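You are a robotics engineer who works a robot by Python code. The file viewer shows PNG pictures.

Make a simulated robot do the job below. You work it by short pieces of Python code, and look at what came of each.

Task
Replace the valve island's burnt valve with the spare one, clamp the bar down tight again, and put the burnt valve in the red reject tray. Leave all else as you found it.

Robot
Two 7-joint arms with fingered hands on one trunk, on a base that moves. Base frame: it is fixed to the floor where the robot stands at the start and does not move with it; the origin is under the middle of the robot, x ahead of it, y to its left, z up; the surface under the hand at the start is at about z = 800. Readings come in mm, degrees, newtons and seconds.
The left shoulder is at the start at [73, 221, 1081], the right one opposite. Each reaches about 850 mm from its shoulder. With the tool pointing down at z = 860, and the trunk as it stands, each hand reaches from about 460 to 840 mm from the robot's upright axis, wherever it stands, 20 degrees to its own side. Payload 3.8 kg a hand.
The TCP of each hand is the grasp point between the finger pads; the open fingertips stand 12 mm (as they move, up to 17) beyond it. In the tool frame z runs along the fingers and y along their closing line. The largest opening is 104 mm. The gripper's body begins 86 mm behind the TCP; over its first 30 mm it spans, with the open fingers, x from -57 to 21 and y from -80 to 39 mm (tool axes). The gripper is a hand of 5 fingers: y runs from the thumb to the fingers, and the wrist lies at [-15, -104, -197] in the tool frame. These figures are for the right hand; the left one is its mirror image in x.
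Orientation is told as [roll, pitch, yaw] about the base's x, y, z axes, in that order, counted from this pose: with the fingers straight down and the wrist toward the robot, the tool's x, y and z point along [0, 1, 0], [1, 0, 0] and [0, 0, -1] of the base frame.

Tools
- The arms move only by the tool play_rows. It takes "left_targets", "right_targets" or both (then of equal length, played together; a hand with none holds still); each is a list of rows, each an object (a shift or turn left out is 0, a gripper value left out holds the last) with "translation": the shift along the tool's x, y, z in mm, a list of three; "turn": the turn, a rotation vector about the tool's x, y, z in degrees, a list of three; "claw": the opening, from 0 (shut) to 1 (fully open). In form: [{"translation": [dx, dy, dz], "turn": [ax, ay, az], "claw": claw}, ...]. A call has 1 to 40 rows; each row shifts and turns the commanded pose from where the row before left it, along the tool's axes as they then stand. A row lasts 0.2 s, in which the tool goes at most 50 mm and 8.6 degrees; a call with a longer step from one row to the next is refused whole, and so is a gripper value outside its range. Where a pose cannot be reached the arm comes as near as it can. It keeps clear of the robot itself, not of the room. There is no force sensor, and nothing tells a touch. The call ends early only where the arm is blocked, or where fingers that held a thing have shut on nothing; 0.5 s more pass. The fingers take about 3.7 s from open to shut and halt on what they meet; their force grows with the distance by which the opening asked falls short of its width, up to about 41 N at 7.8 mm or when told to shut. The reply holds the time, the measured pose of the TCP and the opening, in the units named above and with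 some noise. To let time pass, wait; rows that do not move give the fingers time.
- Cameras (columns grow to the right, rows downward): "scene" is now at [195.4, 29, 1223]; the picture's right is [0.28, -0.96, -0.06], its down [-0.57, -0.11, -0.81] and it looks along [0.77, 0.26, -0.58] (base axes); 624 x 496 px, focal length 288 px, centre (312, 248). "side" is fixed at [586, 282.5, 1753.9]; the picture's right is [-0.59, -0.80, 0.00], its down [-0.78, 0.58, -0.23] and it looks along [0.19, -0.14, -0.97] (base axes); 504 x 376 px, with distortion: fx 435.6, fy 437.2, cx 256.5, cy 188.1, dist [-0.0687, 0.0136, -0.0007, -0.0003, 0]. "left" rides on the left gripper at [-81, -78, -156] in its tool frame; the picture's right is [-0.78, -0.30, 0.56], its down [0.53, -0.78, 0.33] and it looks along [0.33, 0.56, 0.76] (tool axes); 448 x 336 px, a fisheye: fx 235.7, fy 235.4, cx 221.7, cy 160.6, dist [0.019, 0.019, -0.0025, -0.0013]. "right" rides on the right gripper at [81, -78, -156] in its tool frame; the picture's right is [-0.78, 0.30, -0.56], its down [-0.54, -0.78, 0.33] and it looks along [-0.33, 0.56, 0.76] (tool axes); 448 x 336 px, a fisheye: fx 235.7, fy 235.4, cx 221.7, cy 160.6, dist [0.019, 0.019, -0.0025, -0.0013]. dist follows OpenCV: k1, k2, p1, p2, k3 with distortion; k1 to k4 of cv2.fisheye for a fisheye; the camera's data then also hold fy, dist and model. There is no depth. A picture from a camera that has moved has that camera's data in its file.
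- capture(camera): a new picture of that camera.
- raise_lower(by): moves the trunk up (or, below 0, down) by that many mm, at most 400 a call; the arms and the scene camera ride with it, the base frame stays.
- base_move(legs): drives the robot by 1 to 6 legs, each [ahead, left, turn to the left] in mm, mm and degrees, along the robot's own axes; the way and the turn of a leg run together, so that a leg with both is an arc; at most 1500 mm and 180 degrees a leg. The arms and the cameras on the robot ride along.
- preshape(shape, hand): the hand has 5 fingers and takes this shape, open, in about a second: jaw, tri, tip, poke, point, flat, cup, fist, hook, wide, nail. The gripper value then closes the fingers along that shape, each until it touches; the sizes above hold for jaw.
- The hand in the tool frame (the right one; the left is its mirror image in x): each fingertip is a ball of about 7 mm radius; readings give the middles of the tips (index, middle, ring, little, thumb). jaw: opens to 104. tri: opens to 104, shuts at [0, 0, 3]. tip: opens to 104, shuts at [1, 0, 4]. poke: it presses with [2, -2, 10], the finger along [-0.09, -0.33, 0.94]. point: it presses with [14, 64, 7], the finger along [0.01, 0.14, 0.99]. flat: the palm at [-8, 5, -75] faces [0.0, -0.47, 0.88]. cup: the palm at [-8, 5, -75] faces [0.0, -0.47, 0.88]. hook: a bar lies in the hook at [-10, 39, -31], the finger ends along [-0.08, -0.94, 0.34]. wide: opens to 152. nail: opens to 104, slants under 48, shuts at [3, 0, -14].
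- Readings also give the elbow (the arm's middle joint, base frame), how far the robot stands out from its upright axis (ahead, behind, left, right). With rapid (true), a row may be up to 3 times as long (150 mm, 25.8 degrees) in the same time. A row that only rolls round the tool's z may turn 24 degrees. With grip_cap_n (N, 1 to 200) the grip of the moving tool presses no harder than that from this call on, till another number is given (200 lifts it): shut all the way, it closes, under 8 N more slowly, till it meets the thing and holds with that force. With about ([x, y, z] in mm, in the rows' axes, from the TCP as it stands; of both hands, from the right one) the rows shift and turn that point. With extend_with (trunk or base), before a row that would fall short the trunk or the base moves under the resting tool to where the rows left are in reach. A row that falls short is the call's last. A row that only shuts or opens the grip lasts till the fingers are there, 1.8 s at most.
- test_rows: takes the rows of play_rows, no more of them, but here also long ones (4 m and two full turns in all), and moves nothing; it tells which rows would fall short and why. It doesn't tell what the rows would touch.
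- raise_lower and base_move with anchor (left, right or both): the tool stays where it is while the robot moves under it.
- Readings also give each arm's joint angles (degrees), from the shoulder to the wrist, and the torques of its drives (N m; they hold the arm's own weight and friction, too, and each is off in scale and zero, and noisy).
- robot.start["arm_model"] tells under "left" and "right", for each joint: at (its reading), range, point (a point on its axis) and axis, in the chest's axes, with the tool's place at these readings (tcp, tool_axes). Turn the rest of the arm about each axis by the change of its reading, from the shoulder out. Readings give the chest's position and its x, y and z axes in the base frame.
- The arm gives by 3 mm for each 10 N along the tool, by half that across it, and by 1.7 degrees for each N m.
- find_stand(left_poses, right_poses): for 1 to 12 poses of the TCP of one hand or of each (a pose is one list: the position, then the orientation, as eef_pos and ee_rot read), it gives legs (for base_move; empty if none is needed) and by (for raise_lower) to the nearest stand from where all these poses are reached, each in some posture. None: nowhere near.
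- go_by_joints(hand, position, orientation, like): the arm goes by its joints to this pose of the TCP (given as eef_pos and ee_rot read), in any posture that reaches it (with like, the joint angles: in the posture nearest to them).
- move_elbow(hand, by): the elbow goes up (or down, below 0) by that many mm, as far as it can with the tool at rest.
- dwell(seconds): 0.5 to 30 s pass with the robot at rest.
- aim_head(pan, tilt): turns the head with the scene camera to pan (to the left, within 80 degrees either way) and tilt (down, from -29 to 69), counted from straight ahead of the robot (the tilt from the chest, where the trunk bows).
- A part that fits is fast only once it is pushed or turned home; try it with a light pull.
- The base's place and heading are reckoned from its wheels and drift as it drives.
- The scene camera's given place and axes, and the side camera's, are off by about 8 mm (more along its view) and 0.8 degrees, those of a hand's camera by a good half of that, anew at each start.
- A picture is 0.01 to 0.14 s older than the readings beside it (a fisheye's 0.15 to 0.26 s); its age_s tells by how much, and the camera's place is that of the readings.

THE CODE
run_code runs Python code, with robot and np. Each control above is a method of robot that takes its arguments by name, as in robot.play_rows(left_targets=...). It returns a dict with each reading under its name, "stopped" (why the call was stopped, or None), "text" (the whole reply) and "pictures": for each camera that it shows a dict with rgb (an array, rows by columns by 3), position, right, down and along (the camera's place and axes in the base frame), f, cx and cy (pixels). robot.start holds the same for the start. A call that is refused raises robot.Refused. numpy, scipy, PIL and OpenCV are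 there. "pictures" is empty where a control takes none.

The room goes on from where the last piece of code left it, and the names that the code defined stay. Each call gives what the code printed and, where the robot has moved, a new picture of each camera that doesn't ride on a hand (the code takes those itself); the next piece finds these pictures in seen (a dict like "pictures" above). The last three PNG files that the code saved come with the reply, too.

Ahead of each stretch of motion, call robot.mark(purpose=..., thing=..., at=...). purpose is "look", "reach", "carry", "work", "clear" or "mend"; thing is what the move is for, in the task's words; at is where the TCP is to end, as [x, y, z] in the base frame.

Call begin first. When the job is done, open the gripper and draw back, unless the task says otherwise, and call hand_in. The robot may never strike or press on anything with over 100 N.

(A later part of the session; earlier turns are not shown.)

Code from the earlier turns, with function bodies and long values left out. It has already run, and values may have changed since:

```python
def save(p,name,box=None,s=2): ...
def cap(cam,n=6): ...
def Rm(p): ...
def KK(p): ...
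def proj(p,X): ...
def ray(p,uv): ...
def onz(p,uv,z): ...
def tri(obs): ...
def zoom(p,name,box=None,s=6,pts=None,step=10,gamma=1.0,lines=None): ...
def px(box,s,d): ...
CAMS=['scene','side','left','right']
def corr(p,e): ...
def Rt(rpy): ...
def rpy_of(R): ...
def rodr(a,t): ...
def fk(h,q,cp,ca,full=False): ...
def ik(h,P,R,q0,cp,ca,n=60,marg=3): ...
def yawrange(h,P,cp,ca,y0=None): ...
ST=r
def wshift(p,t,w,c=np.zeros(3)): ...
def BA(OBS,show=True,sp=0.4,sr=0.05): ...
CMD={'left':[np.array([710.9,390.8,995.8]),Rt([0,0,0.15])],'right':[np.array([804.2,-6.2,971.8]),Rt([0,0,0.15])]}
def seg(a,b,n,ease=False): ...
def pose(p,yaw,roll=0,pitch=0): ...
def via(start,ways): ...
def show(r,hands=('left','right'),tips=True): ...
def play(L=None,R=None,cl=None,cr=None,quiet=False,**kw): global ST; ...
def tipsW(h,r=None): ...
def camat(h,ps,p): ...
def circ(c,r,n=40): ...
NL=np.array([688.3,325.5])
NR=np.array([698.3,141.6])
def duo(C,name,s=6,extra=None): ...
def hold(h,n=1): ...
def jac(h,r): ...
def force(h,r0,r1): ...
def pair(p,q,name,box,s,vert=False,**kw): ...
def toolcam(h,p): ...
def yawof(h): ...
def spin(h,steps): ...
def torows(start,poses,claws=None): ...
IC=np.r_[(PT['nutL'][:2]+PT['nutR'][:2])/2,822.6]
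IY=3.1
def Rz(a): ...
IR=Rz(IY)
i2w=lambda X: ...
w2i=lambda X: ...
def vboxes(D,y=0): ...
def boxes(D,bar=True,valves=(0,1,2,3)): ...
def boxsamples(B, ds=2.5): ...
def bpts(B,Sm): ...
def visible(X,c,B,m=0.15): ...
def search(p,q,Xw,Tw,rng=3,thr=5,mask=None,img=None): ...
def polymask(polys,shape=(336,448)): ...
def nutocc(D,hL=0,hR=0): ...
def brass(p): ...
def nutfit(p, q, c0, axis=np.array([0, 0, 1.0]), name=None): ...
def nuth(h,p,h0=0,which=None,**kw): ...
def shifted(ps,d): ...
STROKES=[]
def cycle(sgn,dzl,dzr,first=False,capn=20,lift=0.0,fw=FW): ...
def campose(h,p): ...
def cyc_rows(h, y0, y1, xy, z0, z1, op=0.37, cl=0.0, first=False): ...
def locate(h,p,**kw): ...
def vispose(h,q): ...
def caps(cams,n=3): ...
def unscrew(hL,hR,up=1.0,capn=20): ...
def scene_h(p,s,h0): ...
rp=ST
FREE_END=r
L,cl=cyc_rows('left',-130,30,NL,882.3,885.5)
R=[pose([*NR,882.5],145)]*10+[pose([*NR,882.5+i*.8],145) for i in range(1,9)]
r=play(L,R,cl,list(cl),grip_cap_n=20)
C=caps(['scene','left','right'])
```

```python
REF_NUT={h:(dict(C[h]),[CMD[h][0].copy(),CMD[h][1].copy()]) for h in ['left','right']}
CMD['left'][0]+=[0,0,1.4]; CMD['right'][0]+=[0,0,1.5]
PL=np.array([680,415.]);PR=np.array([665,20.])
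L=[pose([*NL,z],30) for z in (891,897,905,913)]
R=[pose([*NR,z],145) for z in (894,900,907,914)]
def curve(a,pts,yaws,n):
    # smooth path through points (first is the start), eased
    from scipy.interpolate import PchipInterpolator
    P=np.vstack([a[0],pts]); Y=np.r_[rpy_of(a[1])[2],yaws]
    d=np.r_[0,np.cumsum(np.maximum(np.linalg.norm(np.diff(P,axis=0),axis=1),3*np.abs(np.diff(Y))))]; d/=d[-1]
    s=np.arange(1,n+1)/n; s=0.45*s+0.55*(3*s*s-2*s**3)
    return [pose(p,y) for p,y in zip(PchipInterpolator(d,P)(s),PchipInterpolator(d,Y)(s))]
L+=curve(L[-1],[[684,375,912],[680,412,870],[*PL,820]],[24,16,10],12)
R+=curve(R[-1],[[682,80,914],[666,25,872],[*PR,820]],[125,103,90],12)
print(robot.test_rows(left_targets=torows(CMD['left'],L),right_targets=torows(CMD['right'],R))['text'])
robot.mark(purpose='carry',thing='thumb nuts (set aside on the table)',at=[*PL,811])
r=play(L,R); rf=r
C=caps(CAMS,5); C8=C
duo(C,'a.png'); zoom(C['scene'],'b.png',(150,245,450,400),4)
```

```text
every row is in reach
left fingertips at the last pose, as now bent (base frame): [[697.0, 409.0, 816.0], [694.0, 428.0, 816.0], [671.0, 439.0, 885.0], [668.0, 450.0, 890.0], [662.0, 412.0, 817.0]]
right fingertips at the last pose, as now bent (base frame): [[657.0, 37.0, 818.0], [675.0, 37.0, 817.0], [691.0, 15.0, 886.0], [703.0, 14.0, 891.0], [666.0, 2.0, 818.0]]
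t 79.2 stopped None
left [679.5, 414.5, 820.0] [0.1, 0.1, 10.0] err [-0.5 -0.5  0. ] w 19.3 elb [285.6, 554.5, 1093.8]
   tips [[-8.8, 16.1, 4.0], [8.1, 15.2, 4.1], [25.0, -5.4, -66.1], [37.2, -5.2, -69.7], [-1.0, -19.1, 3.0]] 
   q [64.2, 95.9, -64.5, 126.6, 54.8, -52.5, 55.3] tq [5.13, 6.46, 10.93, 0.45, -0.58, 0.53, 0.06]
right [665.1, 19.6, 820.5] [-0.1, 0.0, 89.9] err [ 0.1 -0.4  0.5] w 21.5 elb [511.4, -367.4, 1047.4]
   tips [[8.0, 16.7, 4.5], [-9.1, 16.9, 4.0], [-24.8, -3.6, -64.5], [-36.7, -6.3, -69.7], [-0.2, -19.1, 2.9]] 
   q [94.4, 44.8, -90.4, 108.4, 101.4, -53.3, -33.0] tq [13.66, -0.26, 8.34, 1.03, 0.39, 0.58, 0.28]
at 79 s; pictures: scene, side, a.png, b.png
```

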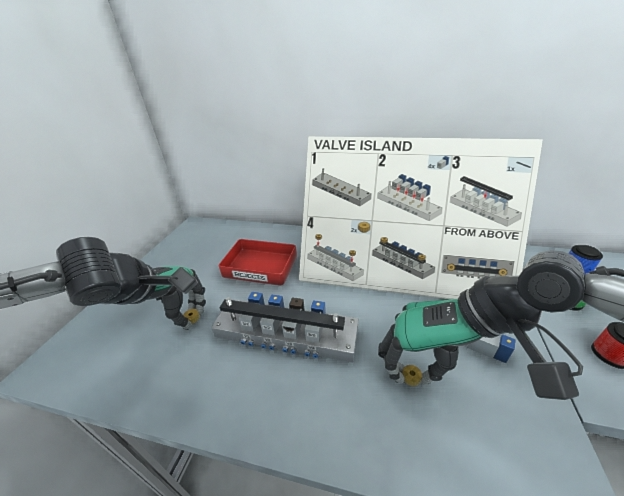

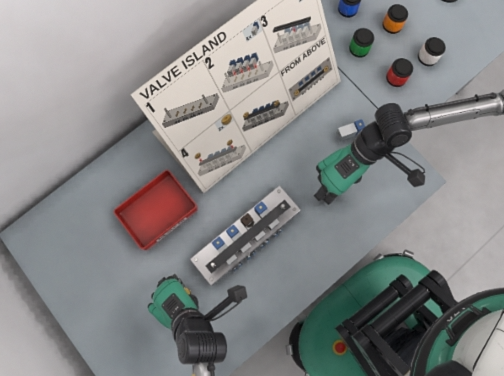

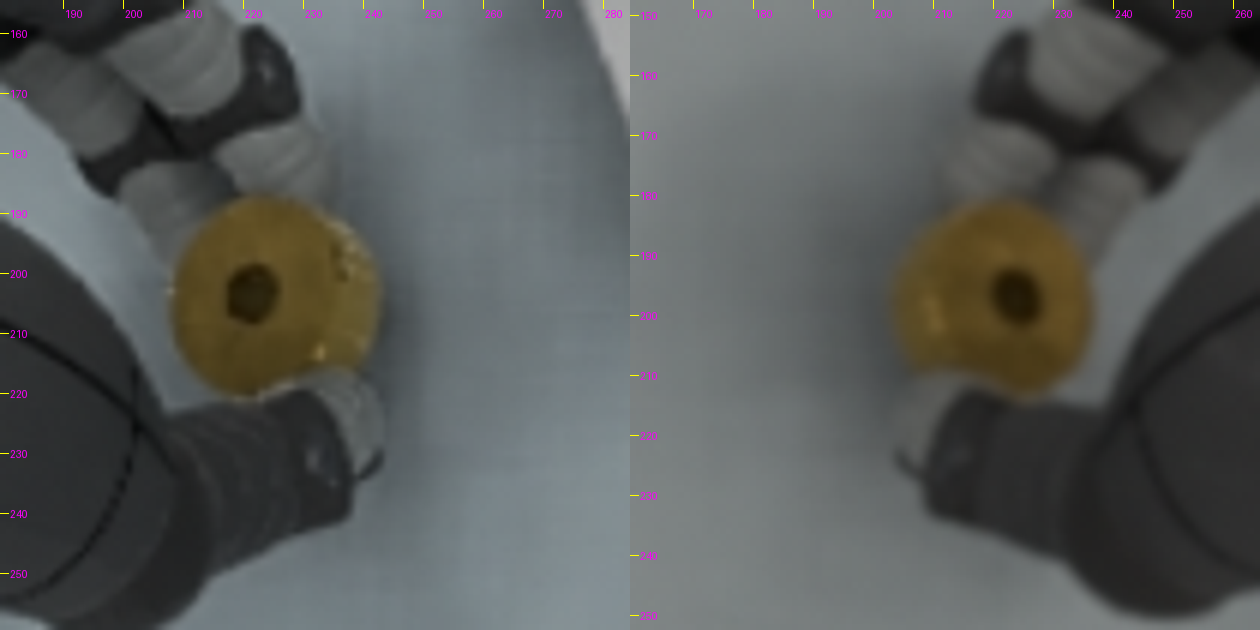

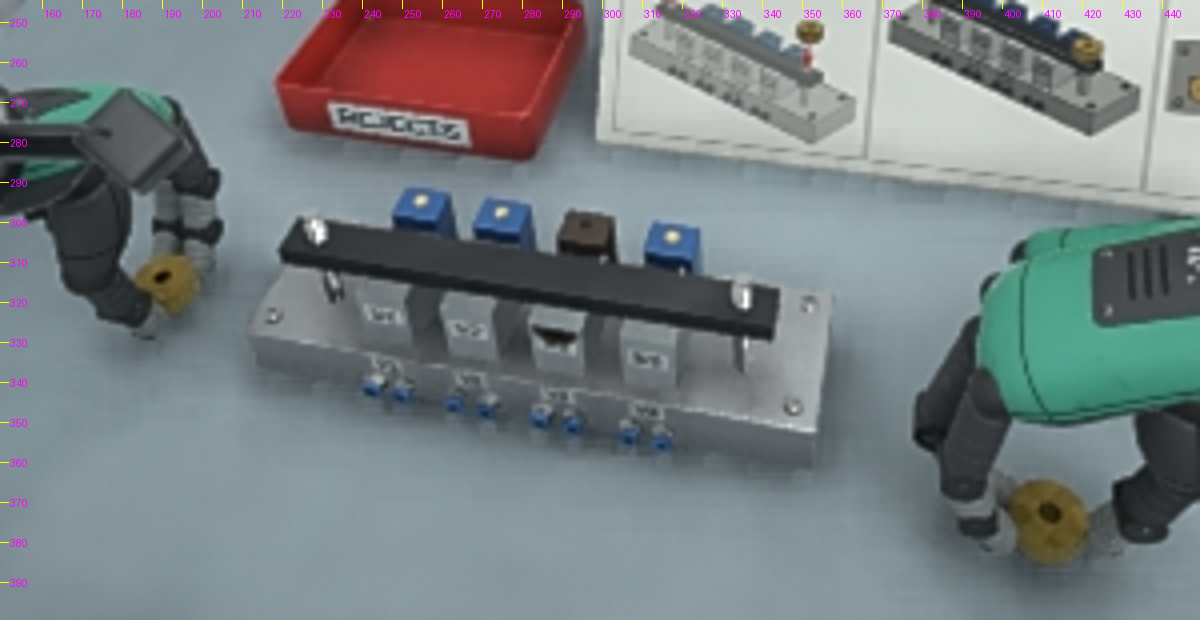

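```python
r=play([pose([*PL,z],10) for z in (816,813,811.5)],[pose([*PR,z],90) for z in (816,813,811.5)])
for h in ['left','right']: print(h,force(h,rf,r)[0])
C=caps(CAMS,5); C9=C
for h in ['left','right']:
    for C_ in (C8,C9):
        q=locate(h,C_[h],occ=[]); print(h,vispose(h,q)[0],q['fit'])
duo(C,'a.png')
pair(C['left'],C['right'],'b.png',(0,0,448,336),2,True,step=50)
zoom(C['side'],'c.png',(185,180,310,290),9)
```

```text
t 80.3 stopped None
left [680.1, 414.5, 812.8] [0.1, 0.1, 10.0] err [ 0.1 -0.5  1.3] w 19.2 elb [289.1, 555.3, 1089.3]
   tips [[-8.8, 16.1, 4.0], [8.1, 15.2, 4.1], [25.0, -5.4, -66.1], [37.2, -5.2, -69.7], [0.3, -19.1, 3.0]] 
   q [63.5, 95.5, -65.1, 126.1, 53.4, -51.5, 56.1] tq [4.8, 6.49, 10.51, 0.49, -0.61, 0.4, 0.05]
right [665.6, 19.9, 812.6] [-0.1, 0.0, 89.9] err [ 0.6 -0.1  1.1] w 21.5 elb [513.0, -366.3, 1041.7]
   tips [[8.0, 16.7, 4.5], [-8.1, 16.5, 3.8], [-24.8, -3.6, -64.5], [-36.7, -6.3, -69.7], [-0.2, -19.1, 2.9]] 
   q [93.6, 44.6, -90.7, 108.0, 100.8, -52.7, -33.4] tq [12.39, -0.38, 7.7, 0.84, 0.28, 0.55, 0.15]
left [ 0.07 -0.35  0.81]
right [-0.35 -0.77  2.43]
left [678.64 415.61 819.46] (264, 0.27)
left [679.11 415.18 811.52] (252, 0.29)
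right [657.44  11.64 825.  ] (247, 0.27)
right [660.37  15.59 815.09] (272, 0.37)
at 80 s; pictures: scene, side, a.png, b.png, c.png
```

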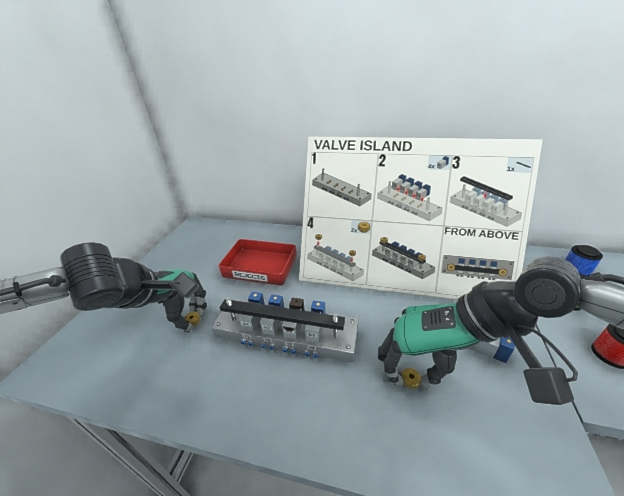

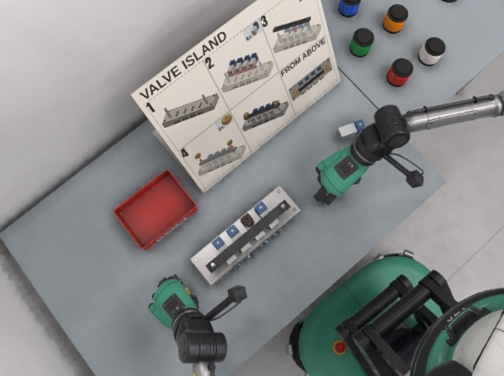

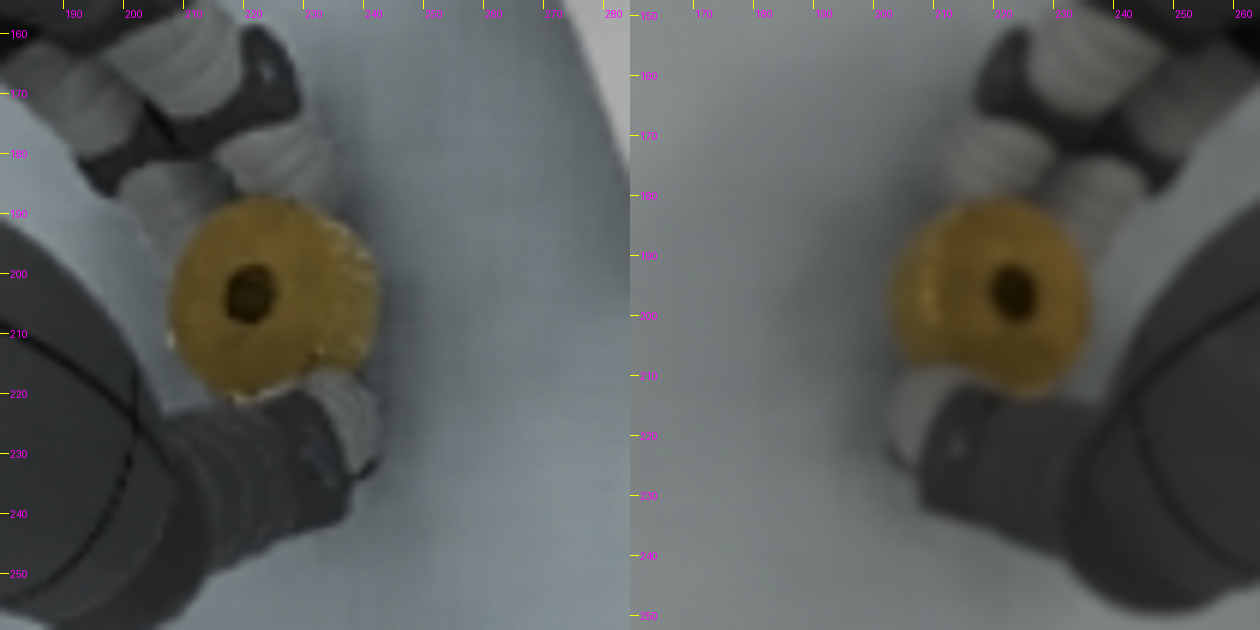

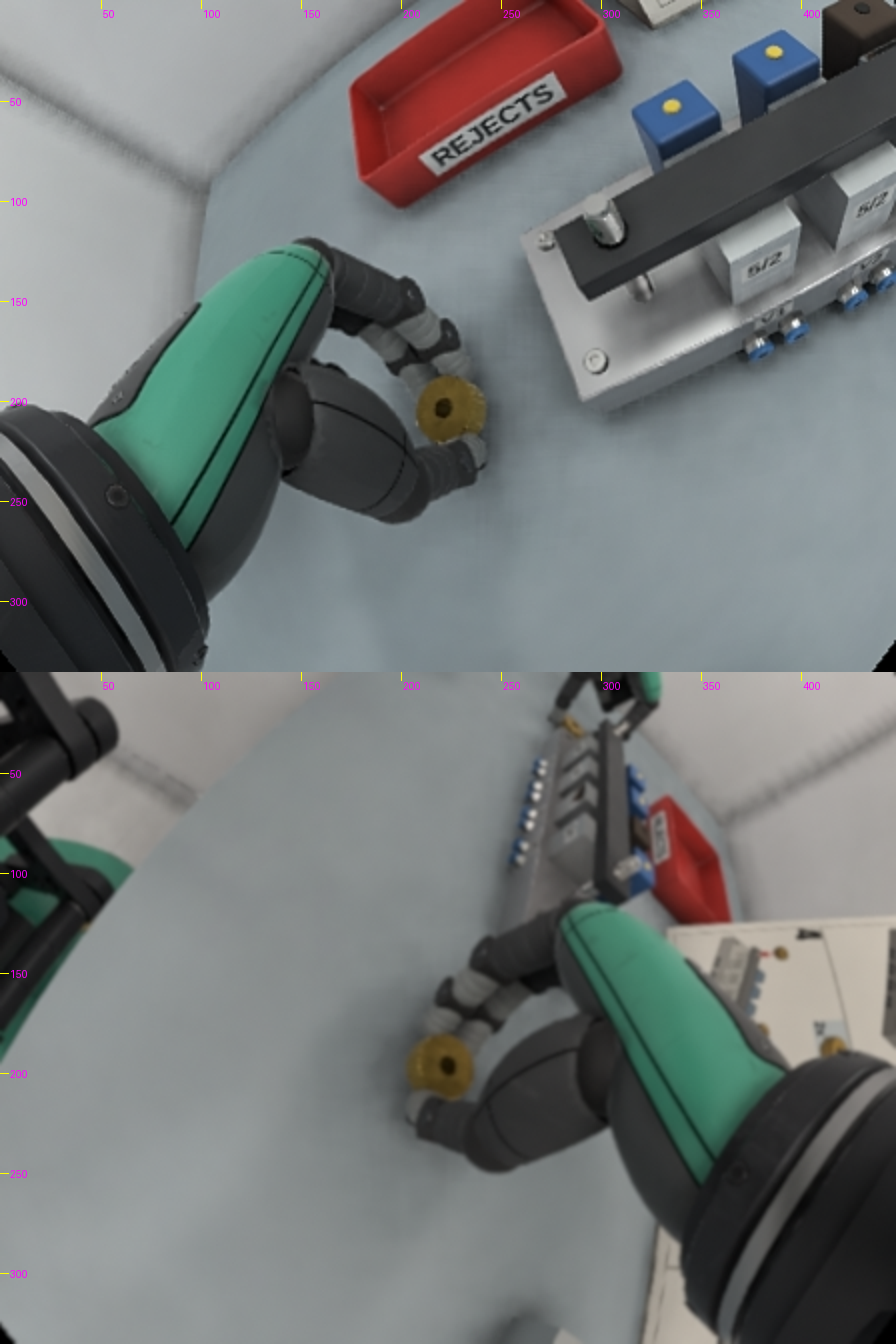

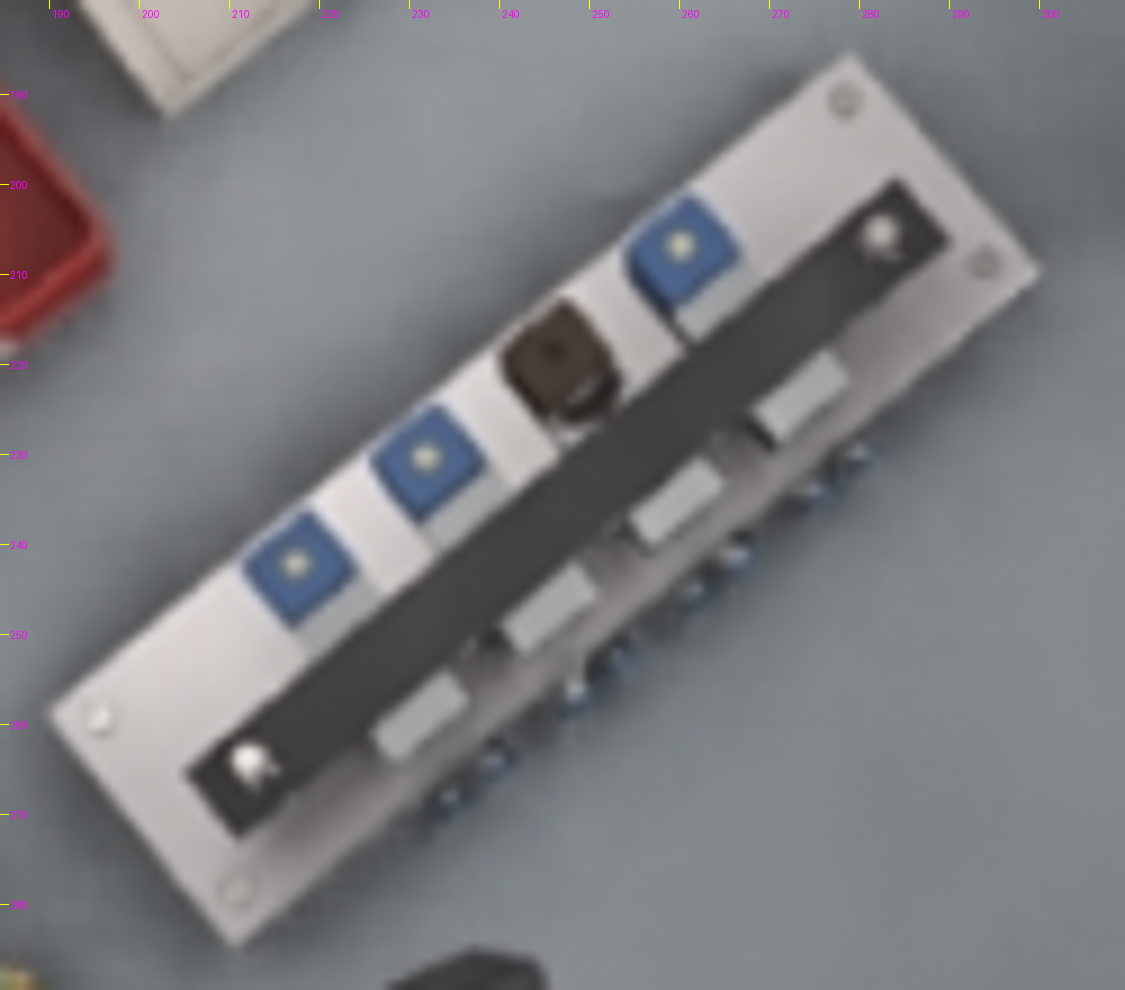

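```python
robot.mark(purpose='clear',thing='thumb nuts',at=[*PL,850])
L=hold('left')+[pose([*PL,z],10) for z in (818,832)]; R=hold('right')+[pose([*PR,z],90) for z in (818,832)]
L+=curve(L[-1],[[682,417,865],[690,425,900]],[-5,-45],9)
R+=curve(R[-1],[[667,30,885],[680,125,935]],[72,38],9)
print(robot.test_rows(left_targets=torows(CMD['left'],L),right_targets=torows(CMD['right'],R))['text'])
r=play(L,R,[0.40]*3+[0.68]*9,[0.40]*12)
robot.mark(purpose='reach',thing='clamp bar',at=[693,234,862])
r=robot.preshape(shape='tip',hand='right'); ST=r; show(r,['right'])
C=caps(CAMS,5); C10=C
pair(C['left'],C['right'],'b.png',(0,0,448,336),2,True,step=50)
```

```text
every row is in reach
left fingertips at the last pose, as now bent (base frame): [[695.0, 407.0, 896.0], [707.0, 419.0, 896.0], [704.0, 446.0, 966.0], [712.0, 454.0, 970.0], [676.0, 438.0, 897.0]]
right fingertips at the last pose, as now bent (base frame): [[689.0, 142.0, 932.0], [699.0, 130.0, 932.0], [693.0, 103.0, 1001.0], [699.0, 93.0, 1006.0], [666.0, 114.0, 933.0]]
t 84.9 stopped None
left [690.1, 425.9, 899.1] [0.3, -0.1, -45.1] err [ 0.1  0.9 -0.9] w 71.5 elb [298.9, 556.3, 1091.8]
   tips [[-9.5, 41.7, 4.3], [8.1, 42.3, 3.8], [25.1, -6.4, -55.7], [36.2, -7.5, -61.8], [-0.7, -43.3, 3.5]] 
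   q [70.5, 92.9, -56.1, 105.4, 113.4, -60.3, -37.8] tq [5.15, 7.1, 11.26, -0.41, 0.5, 0.83, 0.06]
right [682.3, 126.7, 934.6] [-0.1, 0.0, 38.1] err [ 2.3  1.7 -0.4] w 41.7 elb [559.2, -277.5, 1135.7]
   tips [[8.6, 28.8, 4.0], [-7.5, 28.0, 3.6], [-24.7, -6.9, -55.2], [-35.7, -8.4, -62.8], [0.3, -29.1, 3.1]] 
   q [114.2, 24.6, -92.2, 110.9, 71.0, -65.2, 55.1] tq [13.27, 0.74, 8.06, -0.99, -0.53, 0.42, 0.25]
t 85.8 stopped None
right [682.4, 126.6, 934.7] [-0.1, 0.0, 38.1] err [ 2.4  1.6 -0.3] w 102.5 elb [559.2, -277.5, 1135.7]
   tips [[0.2, 57.3, 3.2], [-9.0, -3.2, -45.2], [-24.7, -6.9, -55.2], [-35.7, -8.4, -62.8], [0.0, -59.6, 2.4]] 
   q [114.2, 24.6, -92.2, 110.9, 71.0, -65.2, 55.1] tq [13.49, 0.16, 8.0, -1.05, -0.51, 0.39, 0.24]
at 86 s; pictures: scene, side, b.png
```

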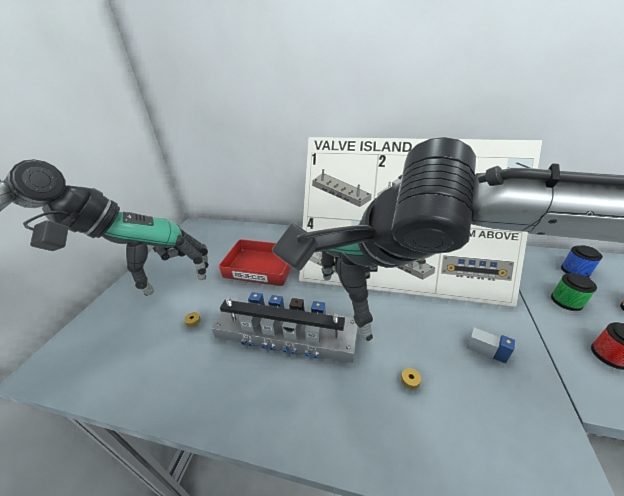

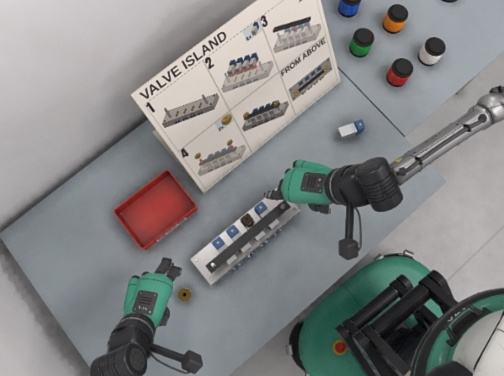

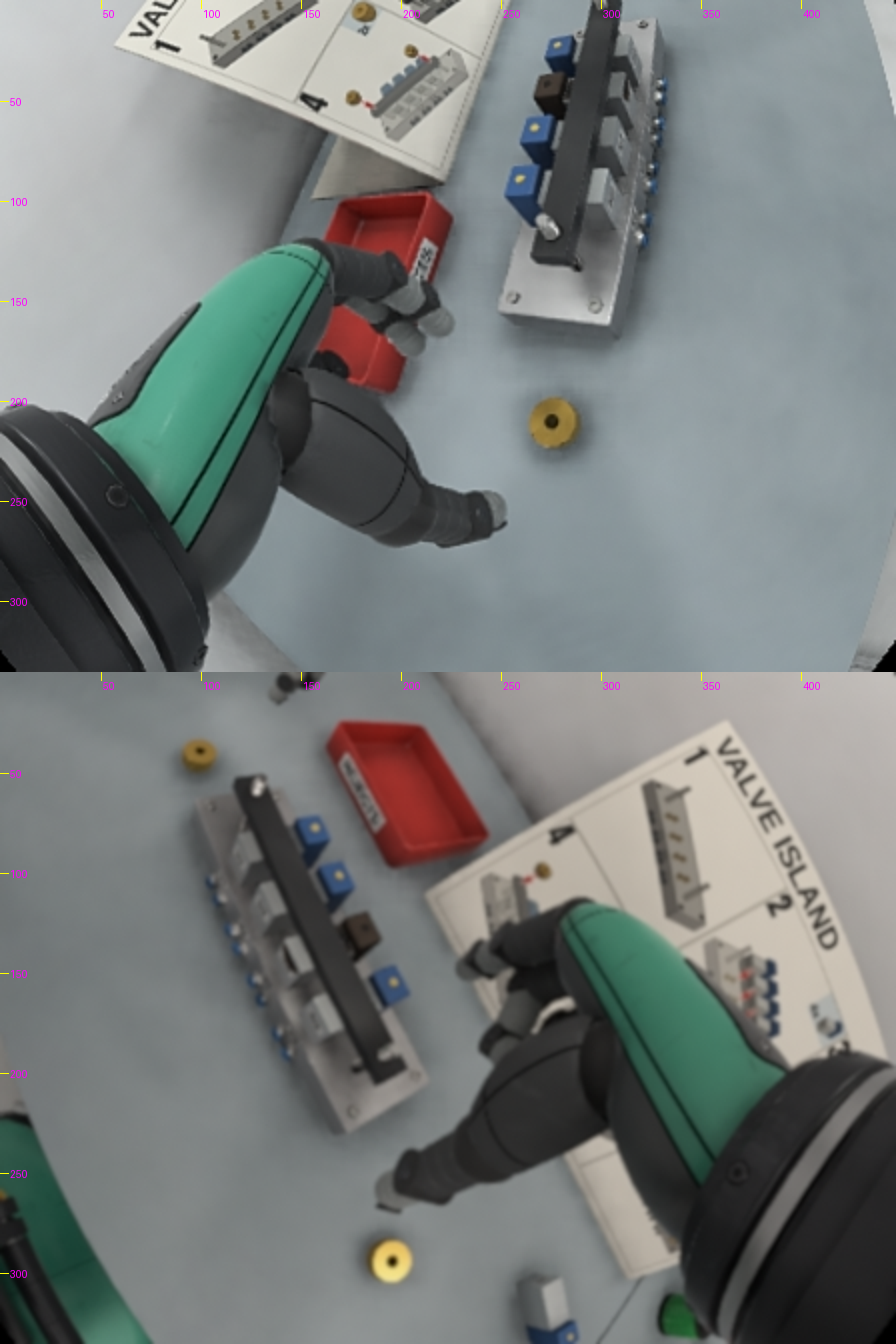

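```python
BC=IC[:2].copy(); print(BC)
R=curve(CMD['right'],[[689,215,918],[BC[0]-1,BC[1]-.7,880]],[12,IY],13)
print(robot.test_rows(right_targets=torows(CMD['right'],R))['text'])
r=play(None,R,None,0.29)
C=caps(CAMS,5); C11=C
q=locate('right',C['right'],occ=[],usebar=True,name='a.png',box=(60,110,300,280),s=5); v=vispose('right',q); print(q['e'],q['fit'],w2i(v[0]),rpy_of(v[1]))
zoom(C['left'],'b.png',(220,0,370,170),6)
zoom(C['scene'],'c.png',(195,265,375,375),6)
```

```text
[692.94 233.71]
every row is in reach
right fingertips at the last pose, as now bent (base frame): [[750.0, 236.0, 878.0], [690.0, 224.0, 926.0], [687.0, 208.0, 936.0], [687.0, 197.0, 943.0], [634.0, 230.0, 878.0]]
t 88.9 stopped None
right [693.8, 233.1, 879.6] [-0.1, 0.0, 3.1] err [ 1.86  0.09 -0.4 ] w 30.3 elb [571.5, -114.7, 1091.9]
   tips [[-0.3, 21.8, 5.1], [-9.3, -5.0, -47.1], [-24.7, -6.9, -55.2], [-37.7, -8.7, -62.3], [0.4, -22.5, 2.6]] 
   q [106.0, -6.9, -93.3, 84.9, 56.6, -86.4, 90.9] tq [14.15, 0.3, 7.35, 0.07, -0.73, 0.05, 0.27]
[ 2.95 -3.51  1.6   0.9   0.82  0.31] (391, 0.16) [-0.43  0.28 57.27] [0.33 1.54 3.01]
at 89 s; pictures: scene, side, a.png, b.png, c.png
```

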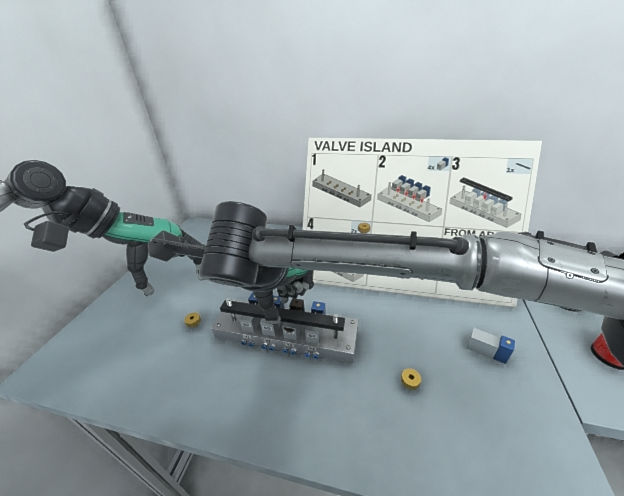

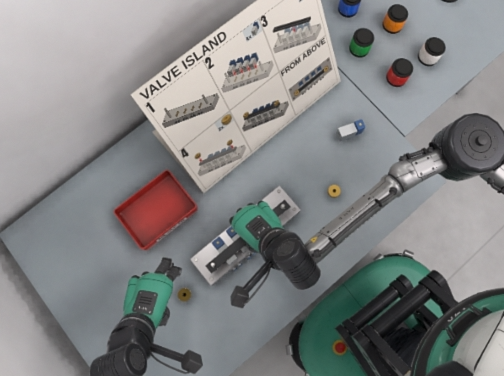

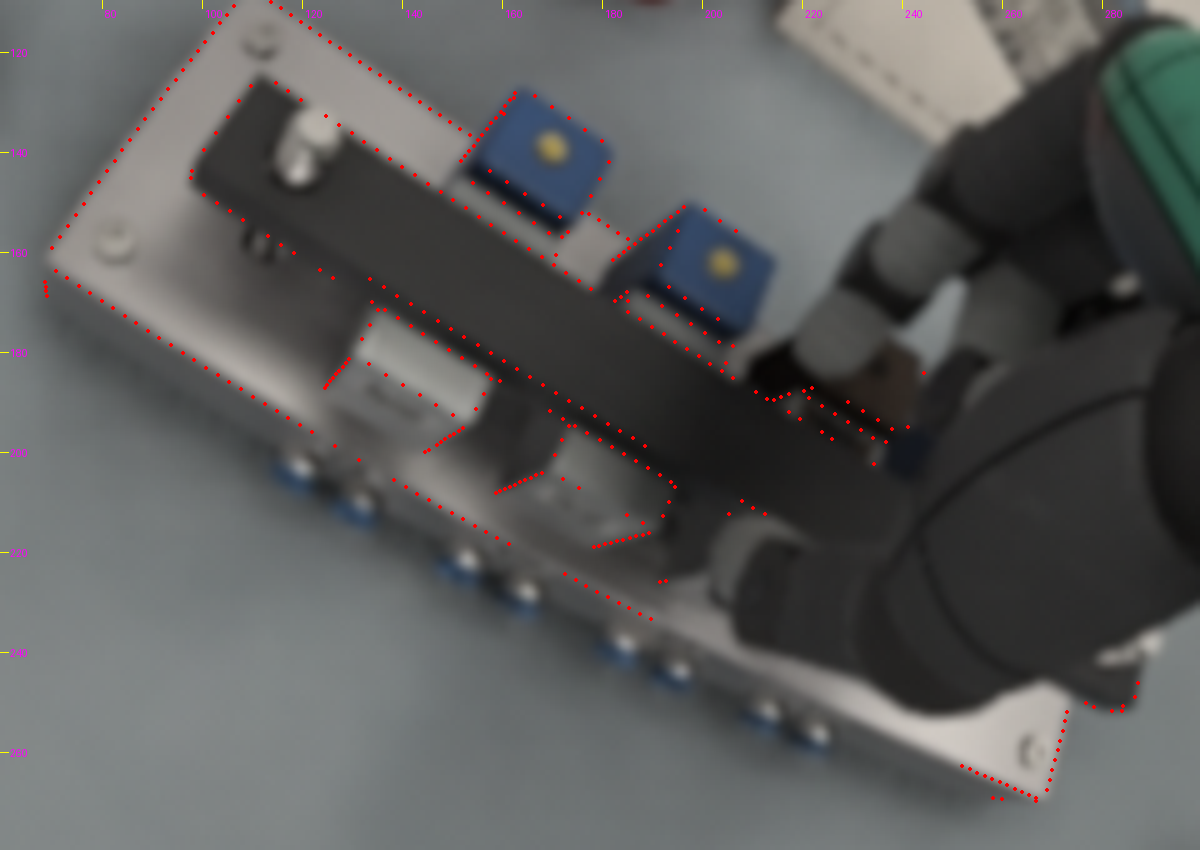

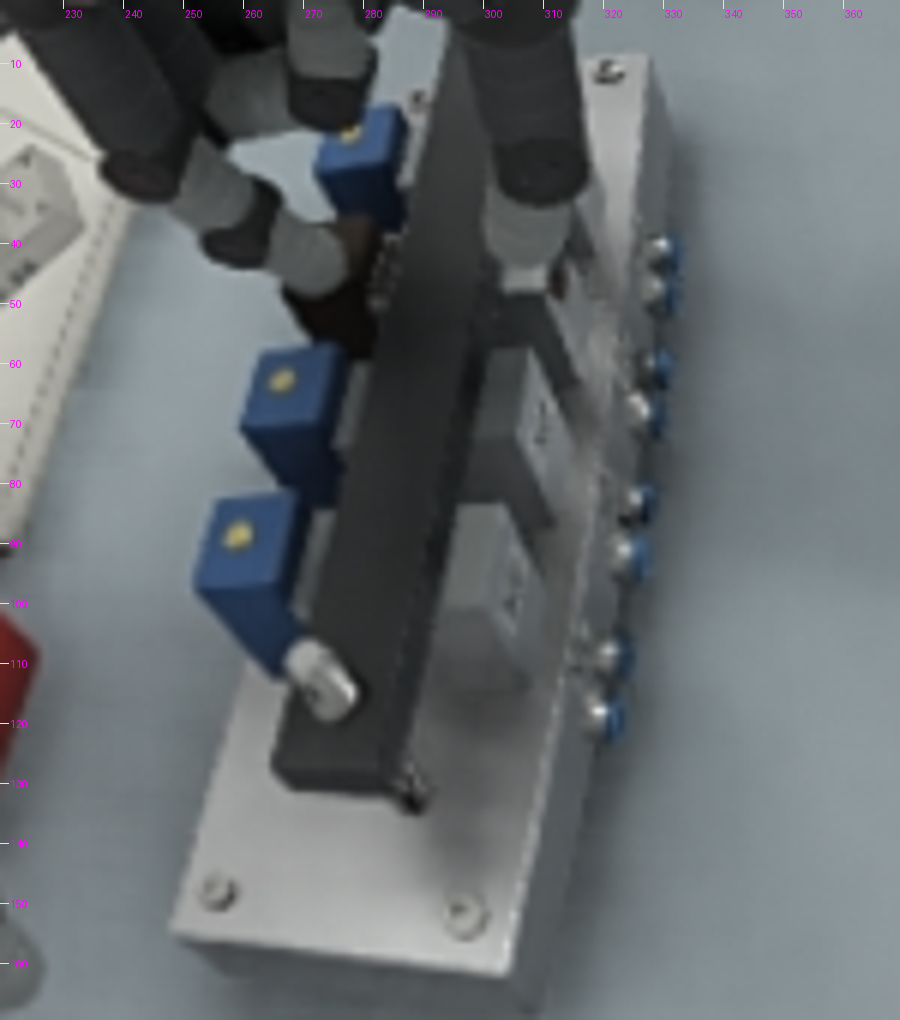

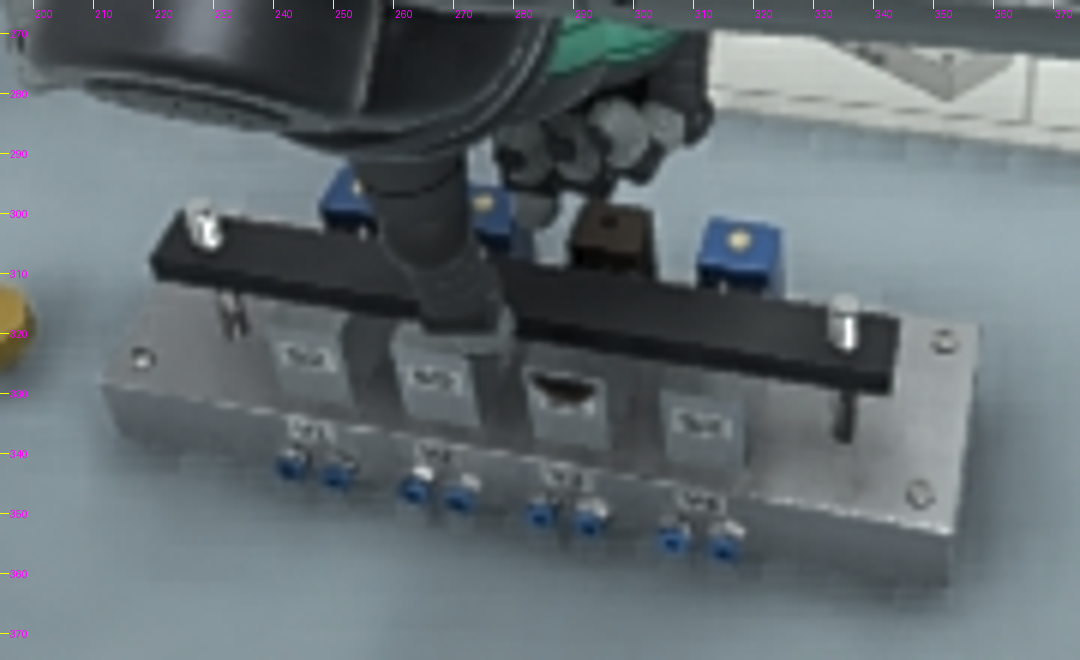

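```python
qL=locate('left',C['left'],occ=[],mask=polymask([[(220,0),(325,0),(320,50),(260,55)]])); qS=locate('scene',C['scene'],occ=[]); qR=q
print(qL['e'],qL['fit'],qS['e'],qS['fit'])
a=px((220,0),6,dict(i=(312,259),t=(526,226),s=(311,664)));b=px((60,110),5,dict(i=(832,339),t=(758,563),s=(316,130)));c=px((195,265),6,dict(t=(478,322),i=(533,205),s=(200,208)))
for k in 'its':
    X,res=tri([(qL,a[k]),(qR,b[k]),(qS,c[k])]); print(k,w2i(X),res,'tool',v[1].T@(X-v[0]))
```

```text
[-1.57 -0.17 -0.14  0.01 -0.85 -0.33] (304, 0.14) [-0.04  9.05 -4.   -1.1   0.01  0.15] (425, 0.2)
i [19.81 -0.45 53.02] [array([0.6, 0.4]), array([-0.1,  0.2]), array([ 0.2, -0.6])] tool [-0.72 20.34  3.7 ]
t [-24.54  -0.67  54.67] [array([0.5, 0.4]), array([-0.9,  0.9]), array([ 0.5, -1. ])] tool [ -1.   -24.04   3.24]
s [-0.07 92.23 52.68] [array([-0.2, -0.2]), array([-1. ,  0.3]), array([ 0.3, -0.1])] tool [91.92  0.34  5.11]
at 89 s; pictures: none, as the robot has not moved
```

```python
rf=ST
P0=CMD['right'][0]+IR@[1.5,.5,0]
r=play(None,[pose(P0+[0,0,-d],IY) for d in (4,10,15,17.6)],None,0.26)
print(force('right',rf,r)[0])
C=caps(CAMS,5); C12=C
q=locate('right',C['right'],occ=[],usebar=True); v=vispose('right',q); print(q['e'],q['fit'],w2i(v[0]),rpy_of(v[1]))
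zoom(C['right'],'a.png',(150,130,280,260),7,pts=proj(q,i2w([[20,0,36],[-21.5,0,36]])))
zoom(C['left'],'b.png',(240,10,340,100),10,pts=proj(qL,i2w([[20,0,36],[-21.5,0,36]])))
zoom(C['scene'],'c.png',(235,275,325,350),10)
```

```text
t 90.5 stopped None
right [694.5, 233.9, 862.6] [-0.1, 0.0, 3.1] err [1.09 0.31 0.2 ] w 28.2 elb [568.3, -117.5, 1075.4]
   tips [[0.2, 20.1, 4.5], [-9.3, -5.0, -47.1], [-24.7, -6.9, -55.2], [-36.4, -9.1, -61.7], [0.4, -22.4, 2.7]] 
   q [101.8, -7.1, -92.4, 84.2, 52.4, -87.1, 90.1] tq [13.92, -0.74, 7.62, 0.43, -0.71, -0.02, 0.26]
[ 0.89  0.3  -1.01]
[ 1.63 -3.26  0.13  0.88  0.85  0.27] (373, 0.17) [ 0.69  1.58 39.37] [0.38 1.43 3.1 ]
at 91 s; pictures: scene, side, a.png, b.png, c.png
```

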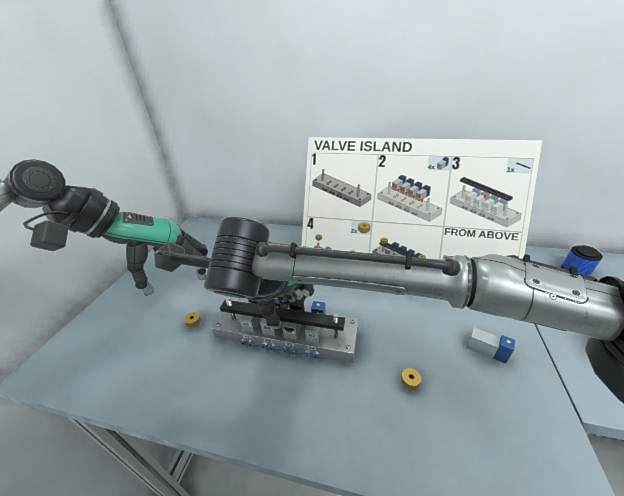

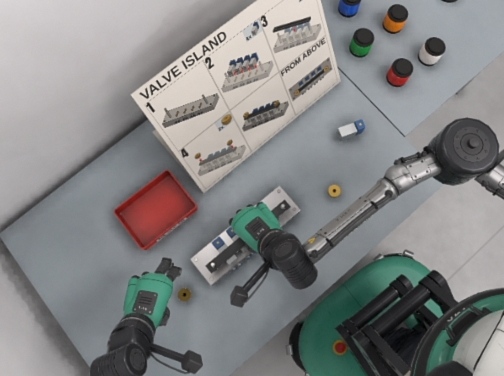

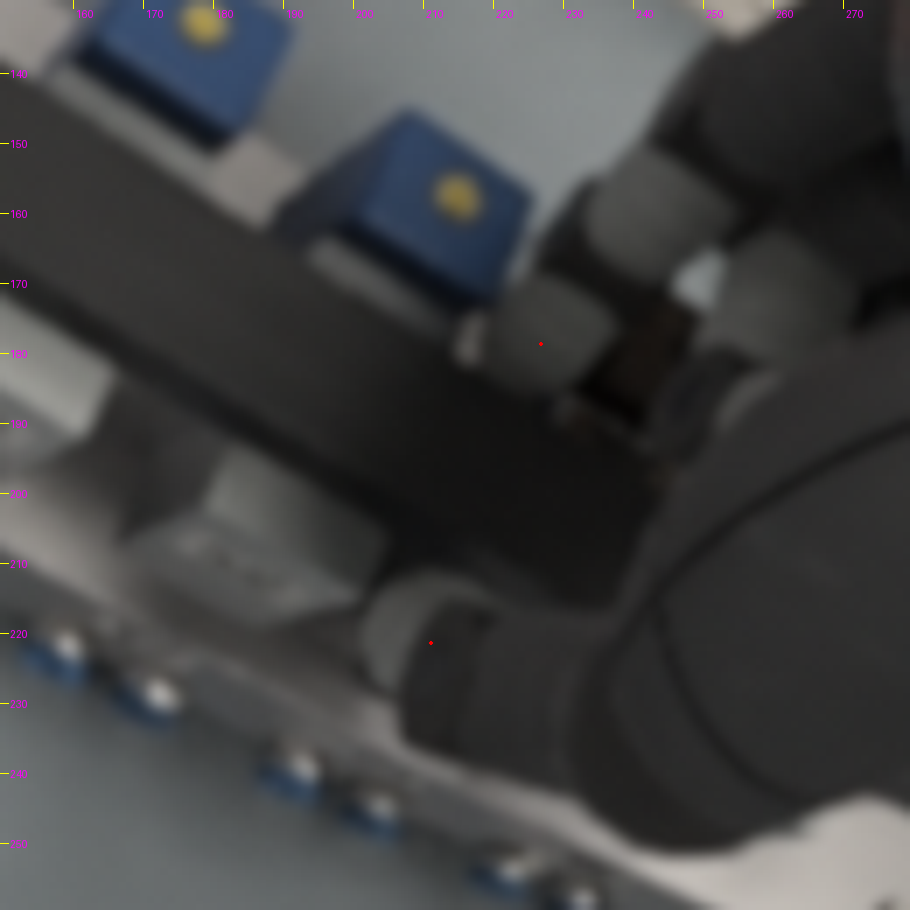

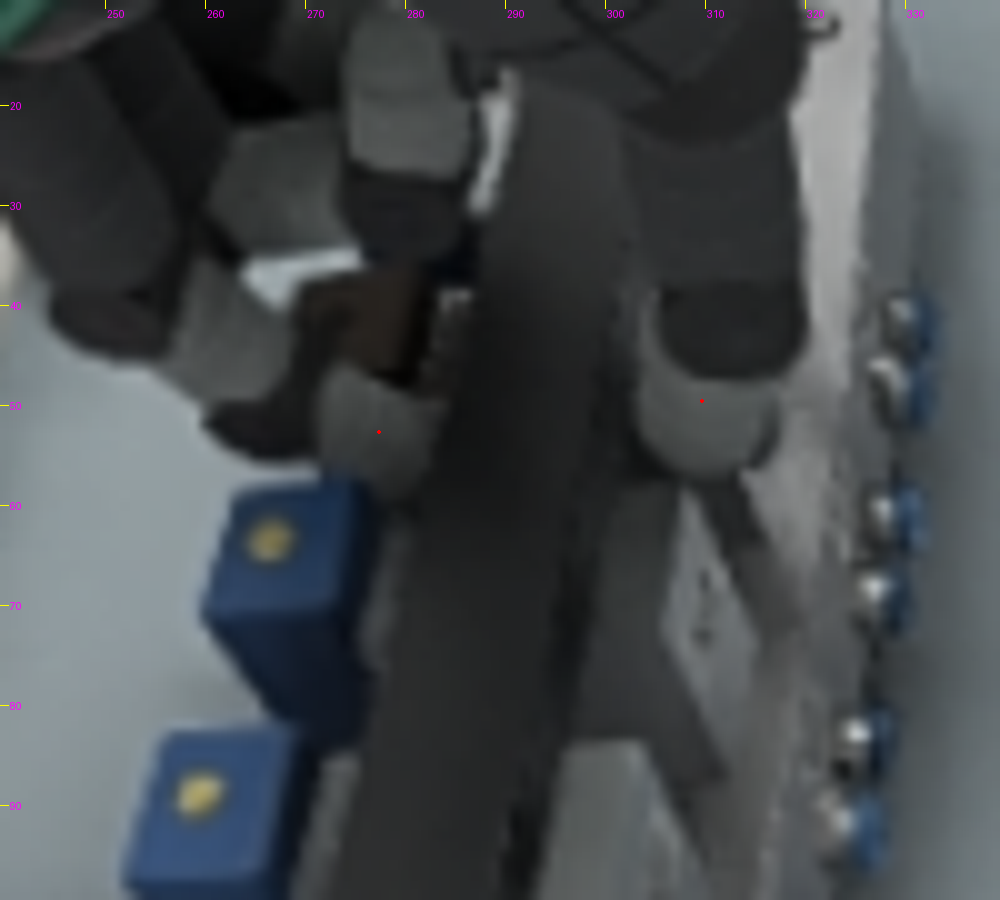

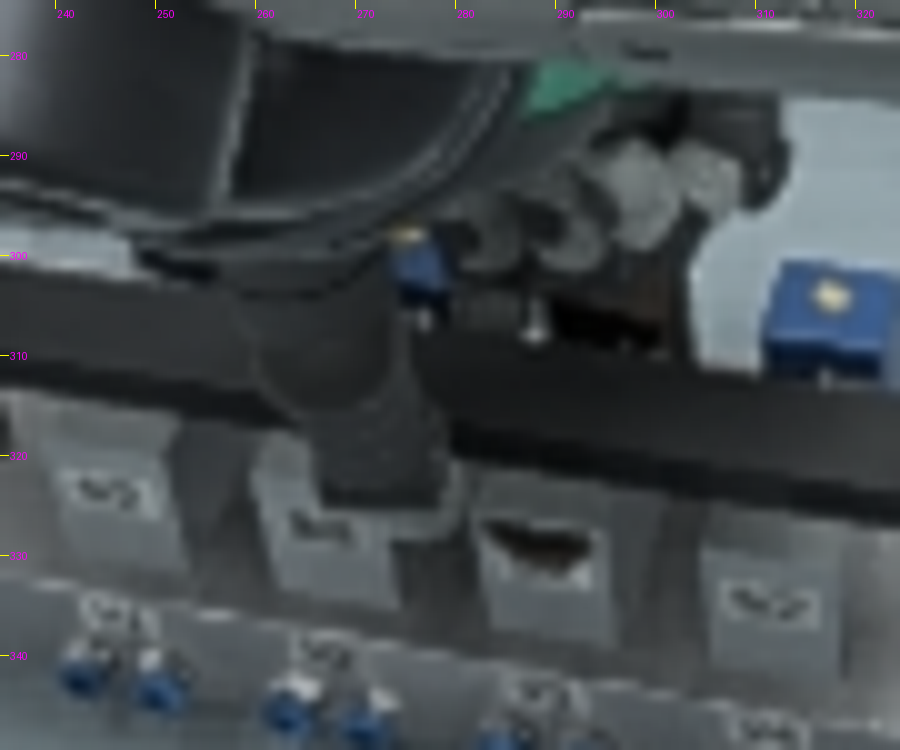

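```python
rf=ST; FREE_BAR=ST
r=play(None,hold('right'),None,0.0,grip_cap_n=18); print(force('right',rf,r)[0])
C=caps(CAMS,5); C13=C; BAR_GRIP=[CMD['right'][0].copy(),CMD['right'][1].copy()]
q=locate('right',C['right'],occ=[],usebar=True); v=vispose('right',q); print(q['e'],q['fit'],w2i(v[0]),rpy_of(v[1]))
zoom(C['right'],'a.png',(150,130,280,260),7,gamma=.7,pts=proj(q,i2w([[17,0,36],[-18,0,36]])))
zoom(C['left'],'b.png',(240,10,340,100),10,gamma=.7,pts=proj(qL,i2w([[17,0,36],[-18,0,36]])))
```

```text
t 91.8 stopped None
right [694.2, 233.6, 862.5] [-0.1, 0.0, 3.1] err [0.79 0.01 0.1 ] w 16.1 elb [568.3, -117.5, 1075.4]
   tips [[2.0, 14.2, 4.1], [-9.3, -3.5, -51.9], [-25.6, -6.9, -59.7], [-36.5, -7.6, -66.0], [-0.7, -14.8, 2.7]] 
   q [101.8, -7.1, -92.4, 84.3, 52.3, -87.2, 90.2] tq [14.13, -0.39, 8.04, 0.68, -0.73, 0.1, 0.26]
[ 0.23 -0.39 -0.71]
[-0.39 -1.89  0.03  0.37  0.46  0.24] (365, 0.15) [ 0.39  1.72 39.03] [0.23 0.81 3.13]
at 92 s; pictures: scene, side, a.png, b.png
```

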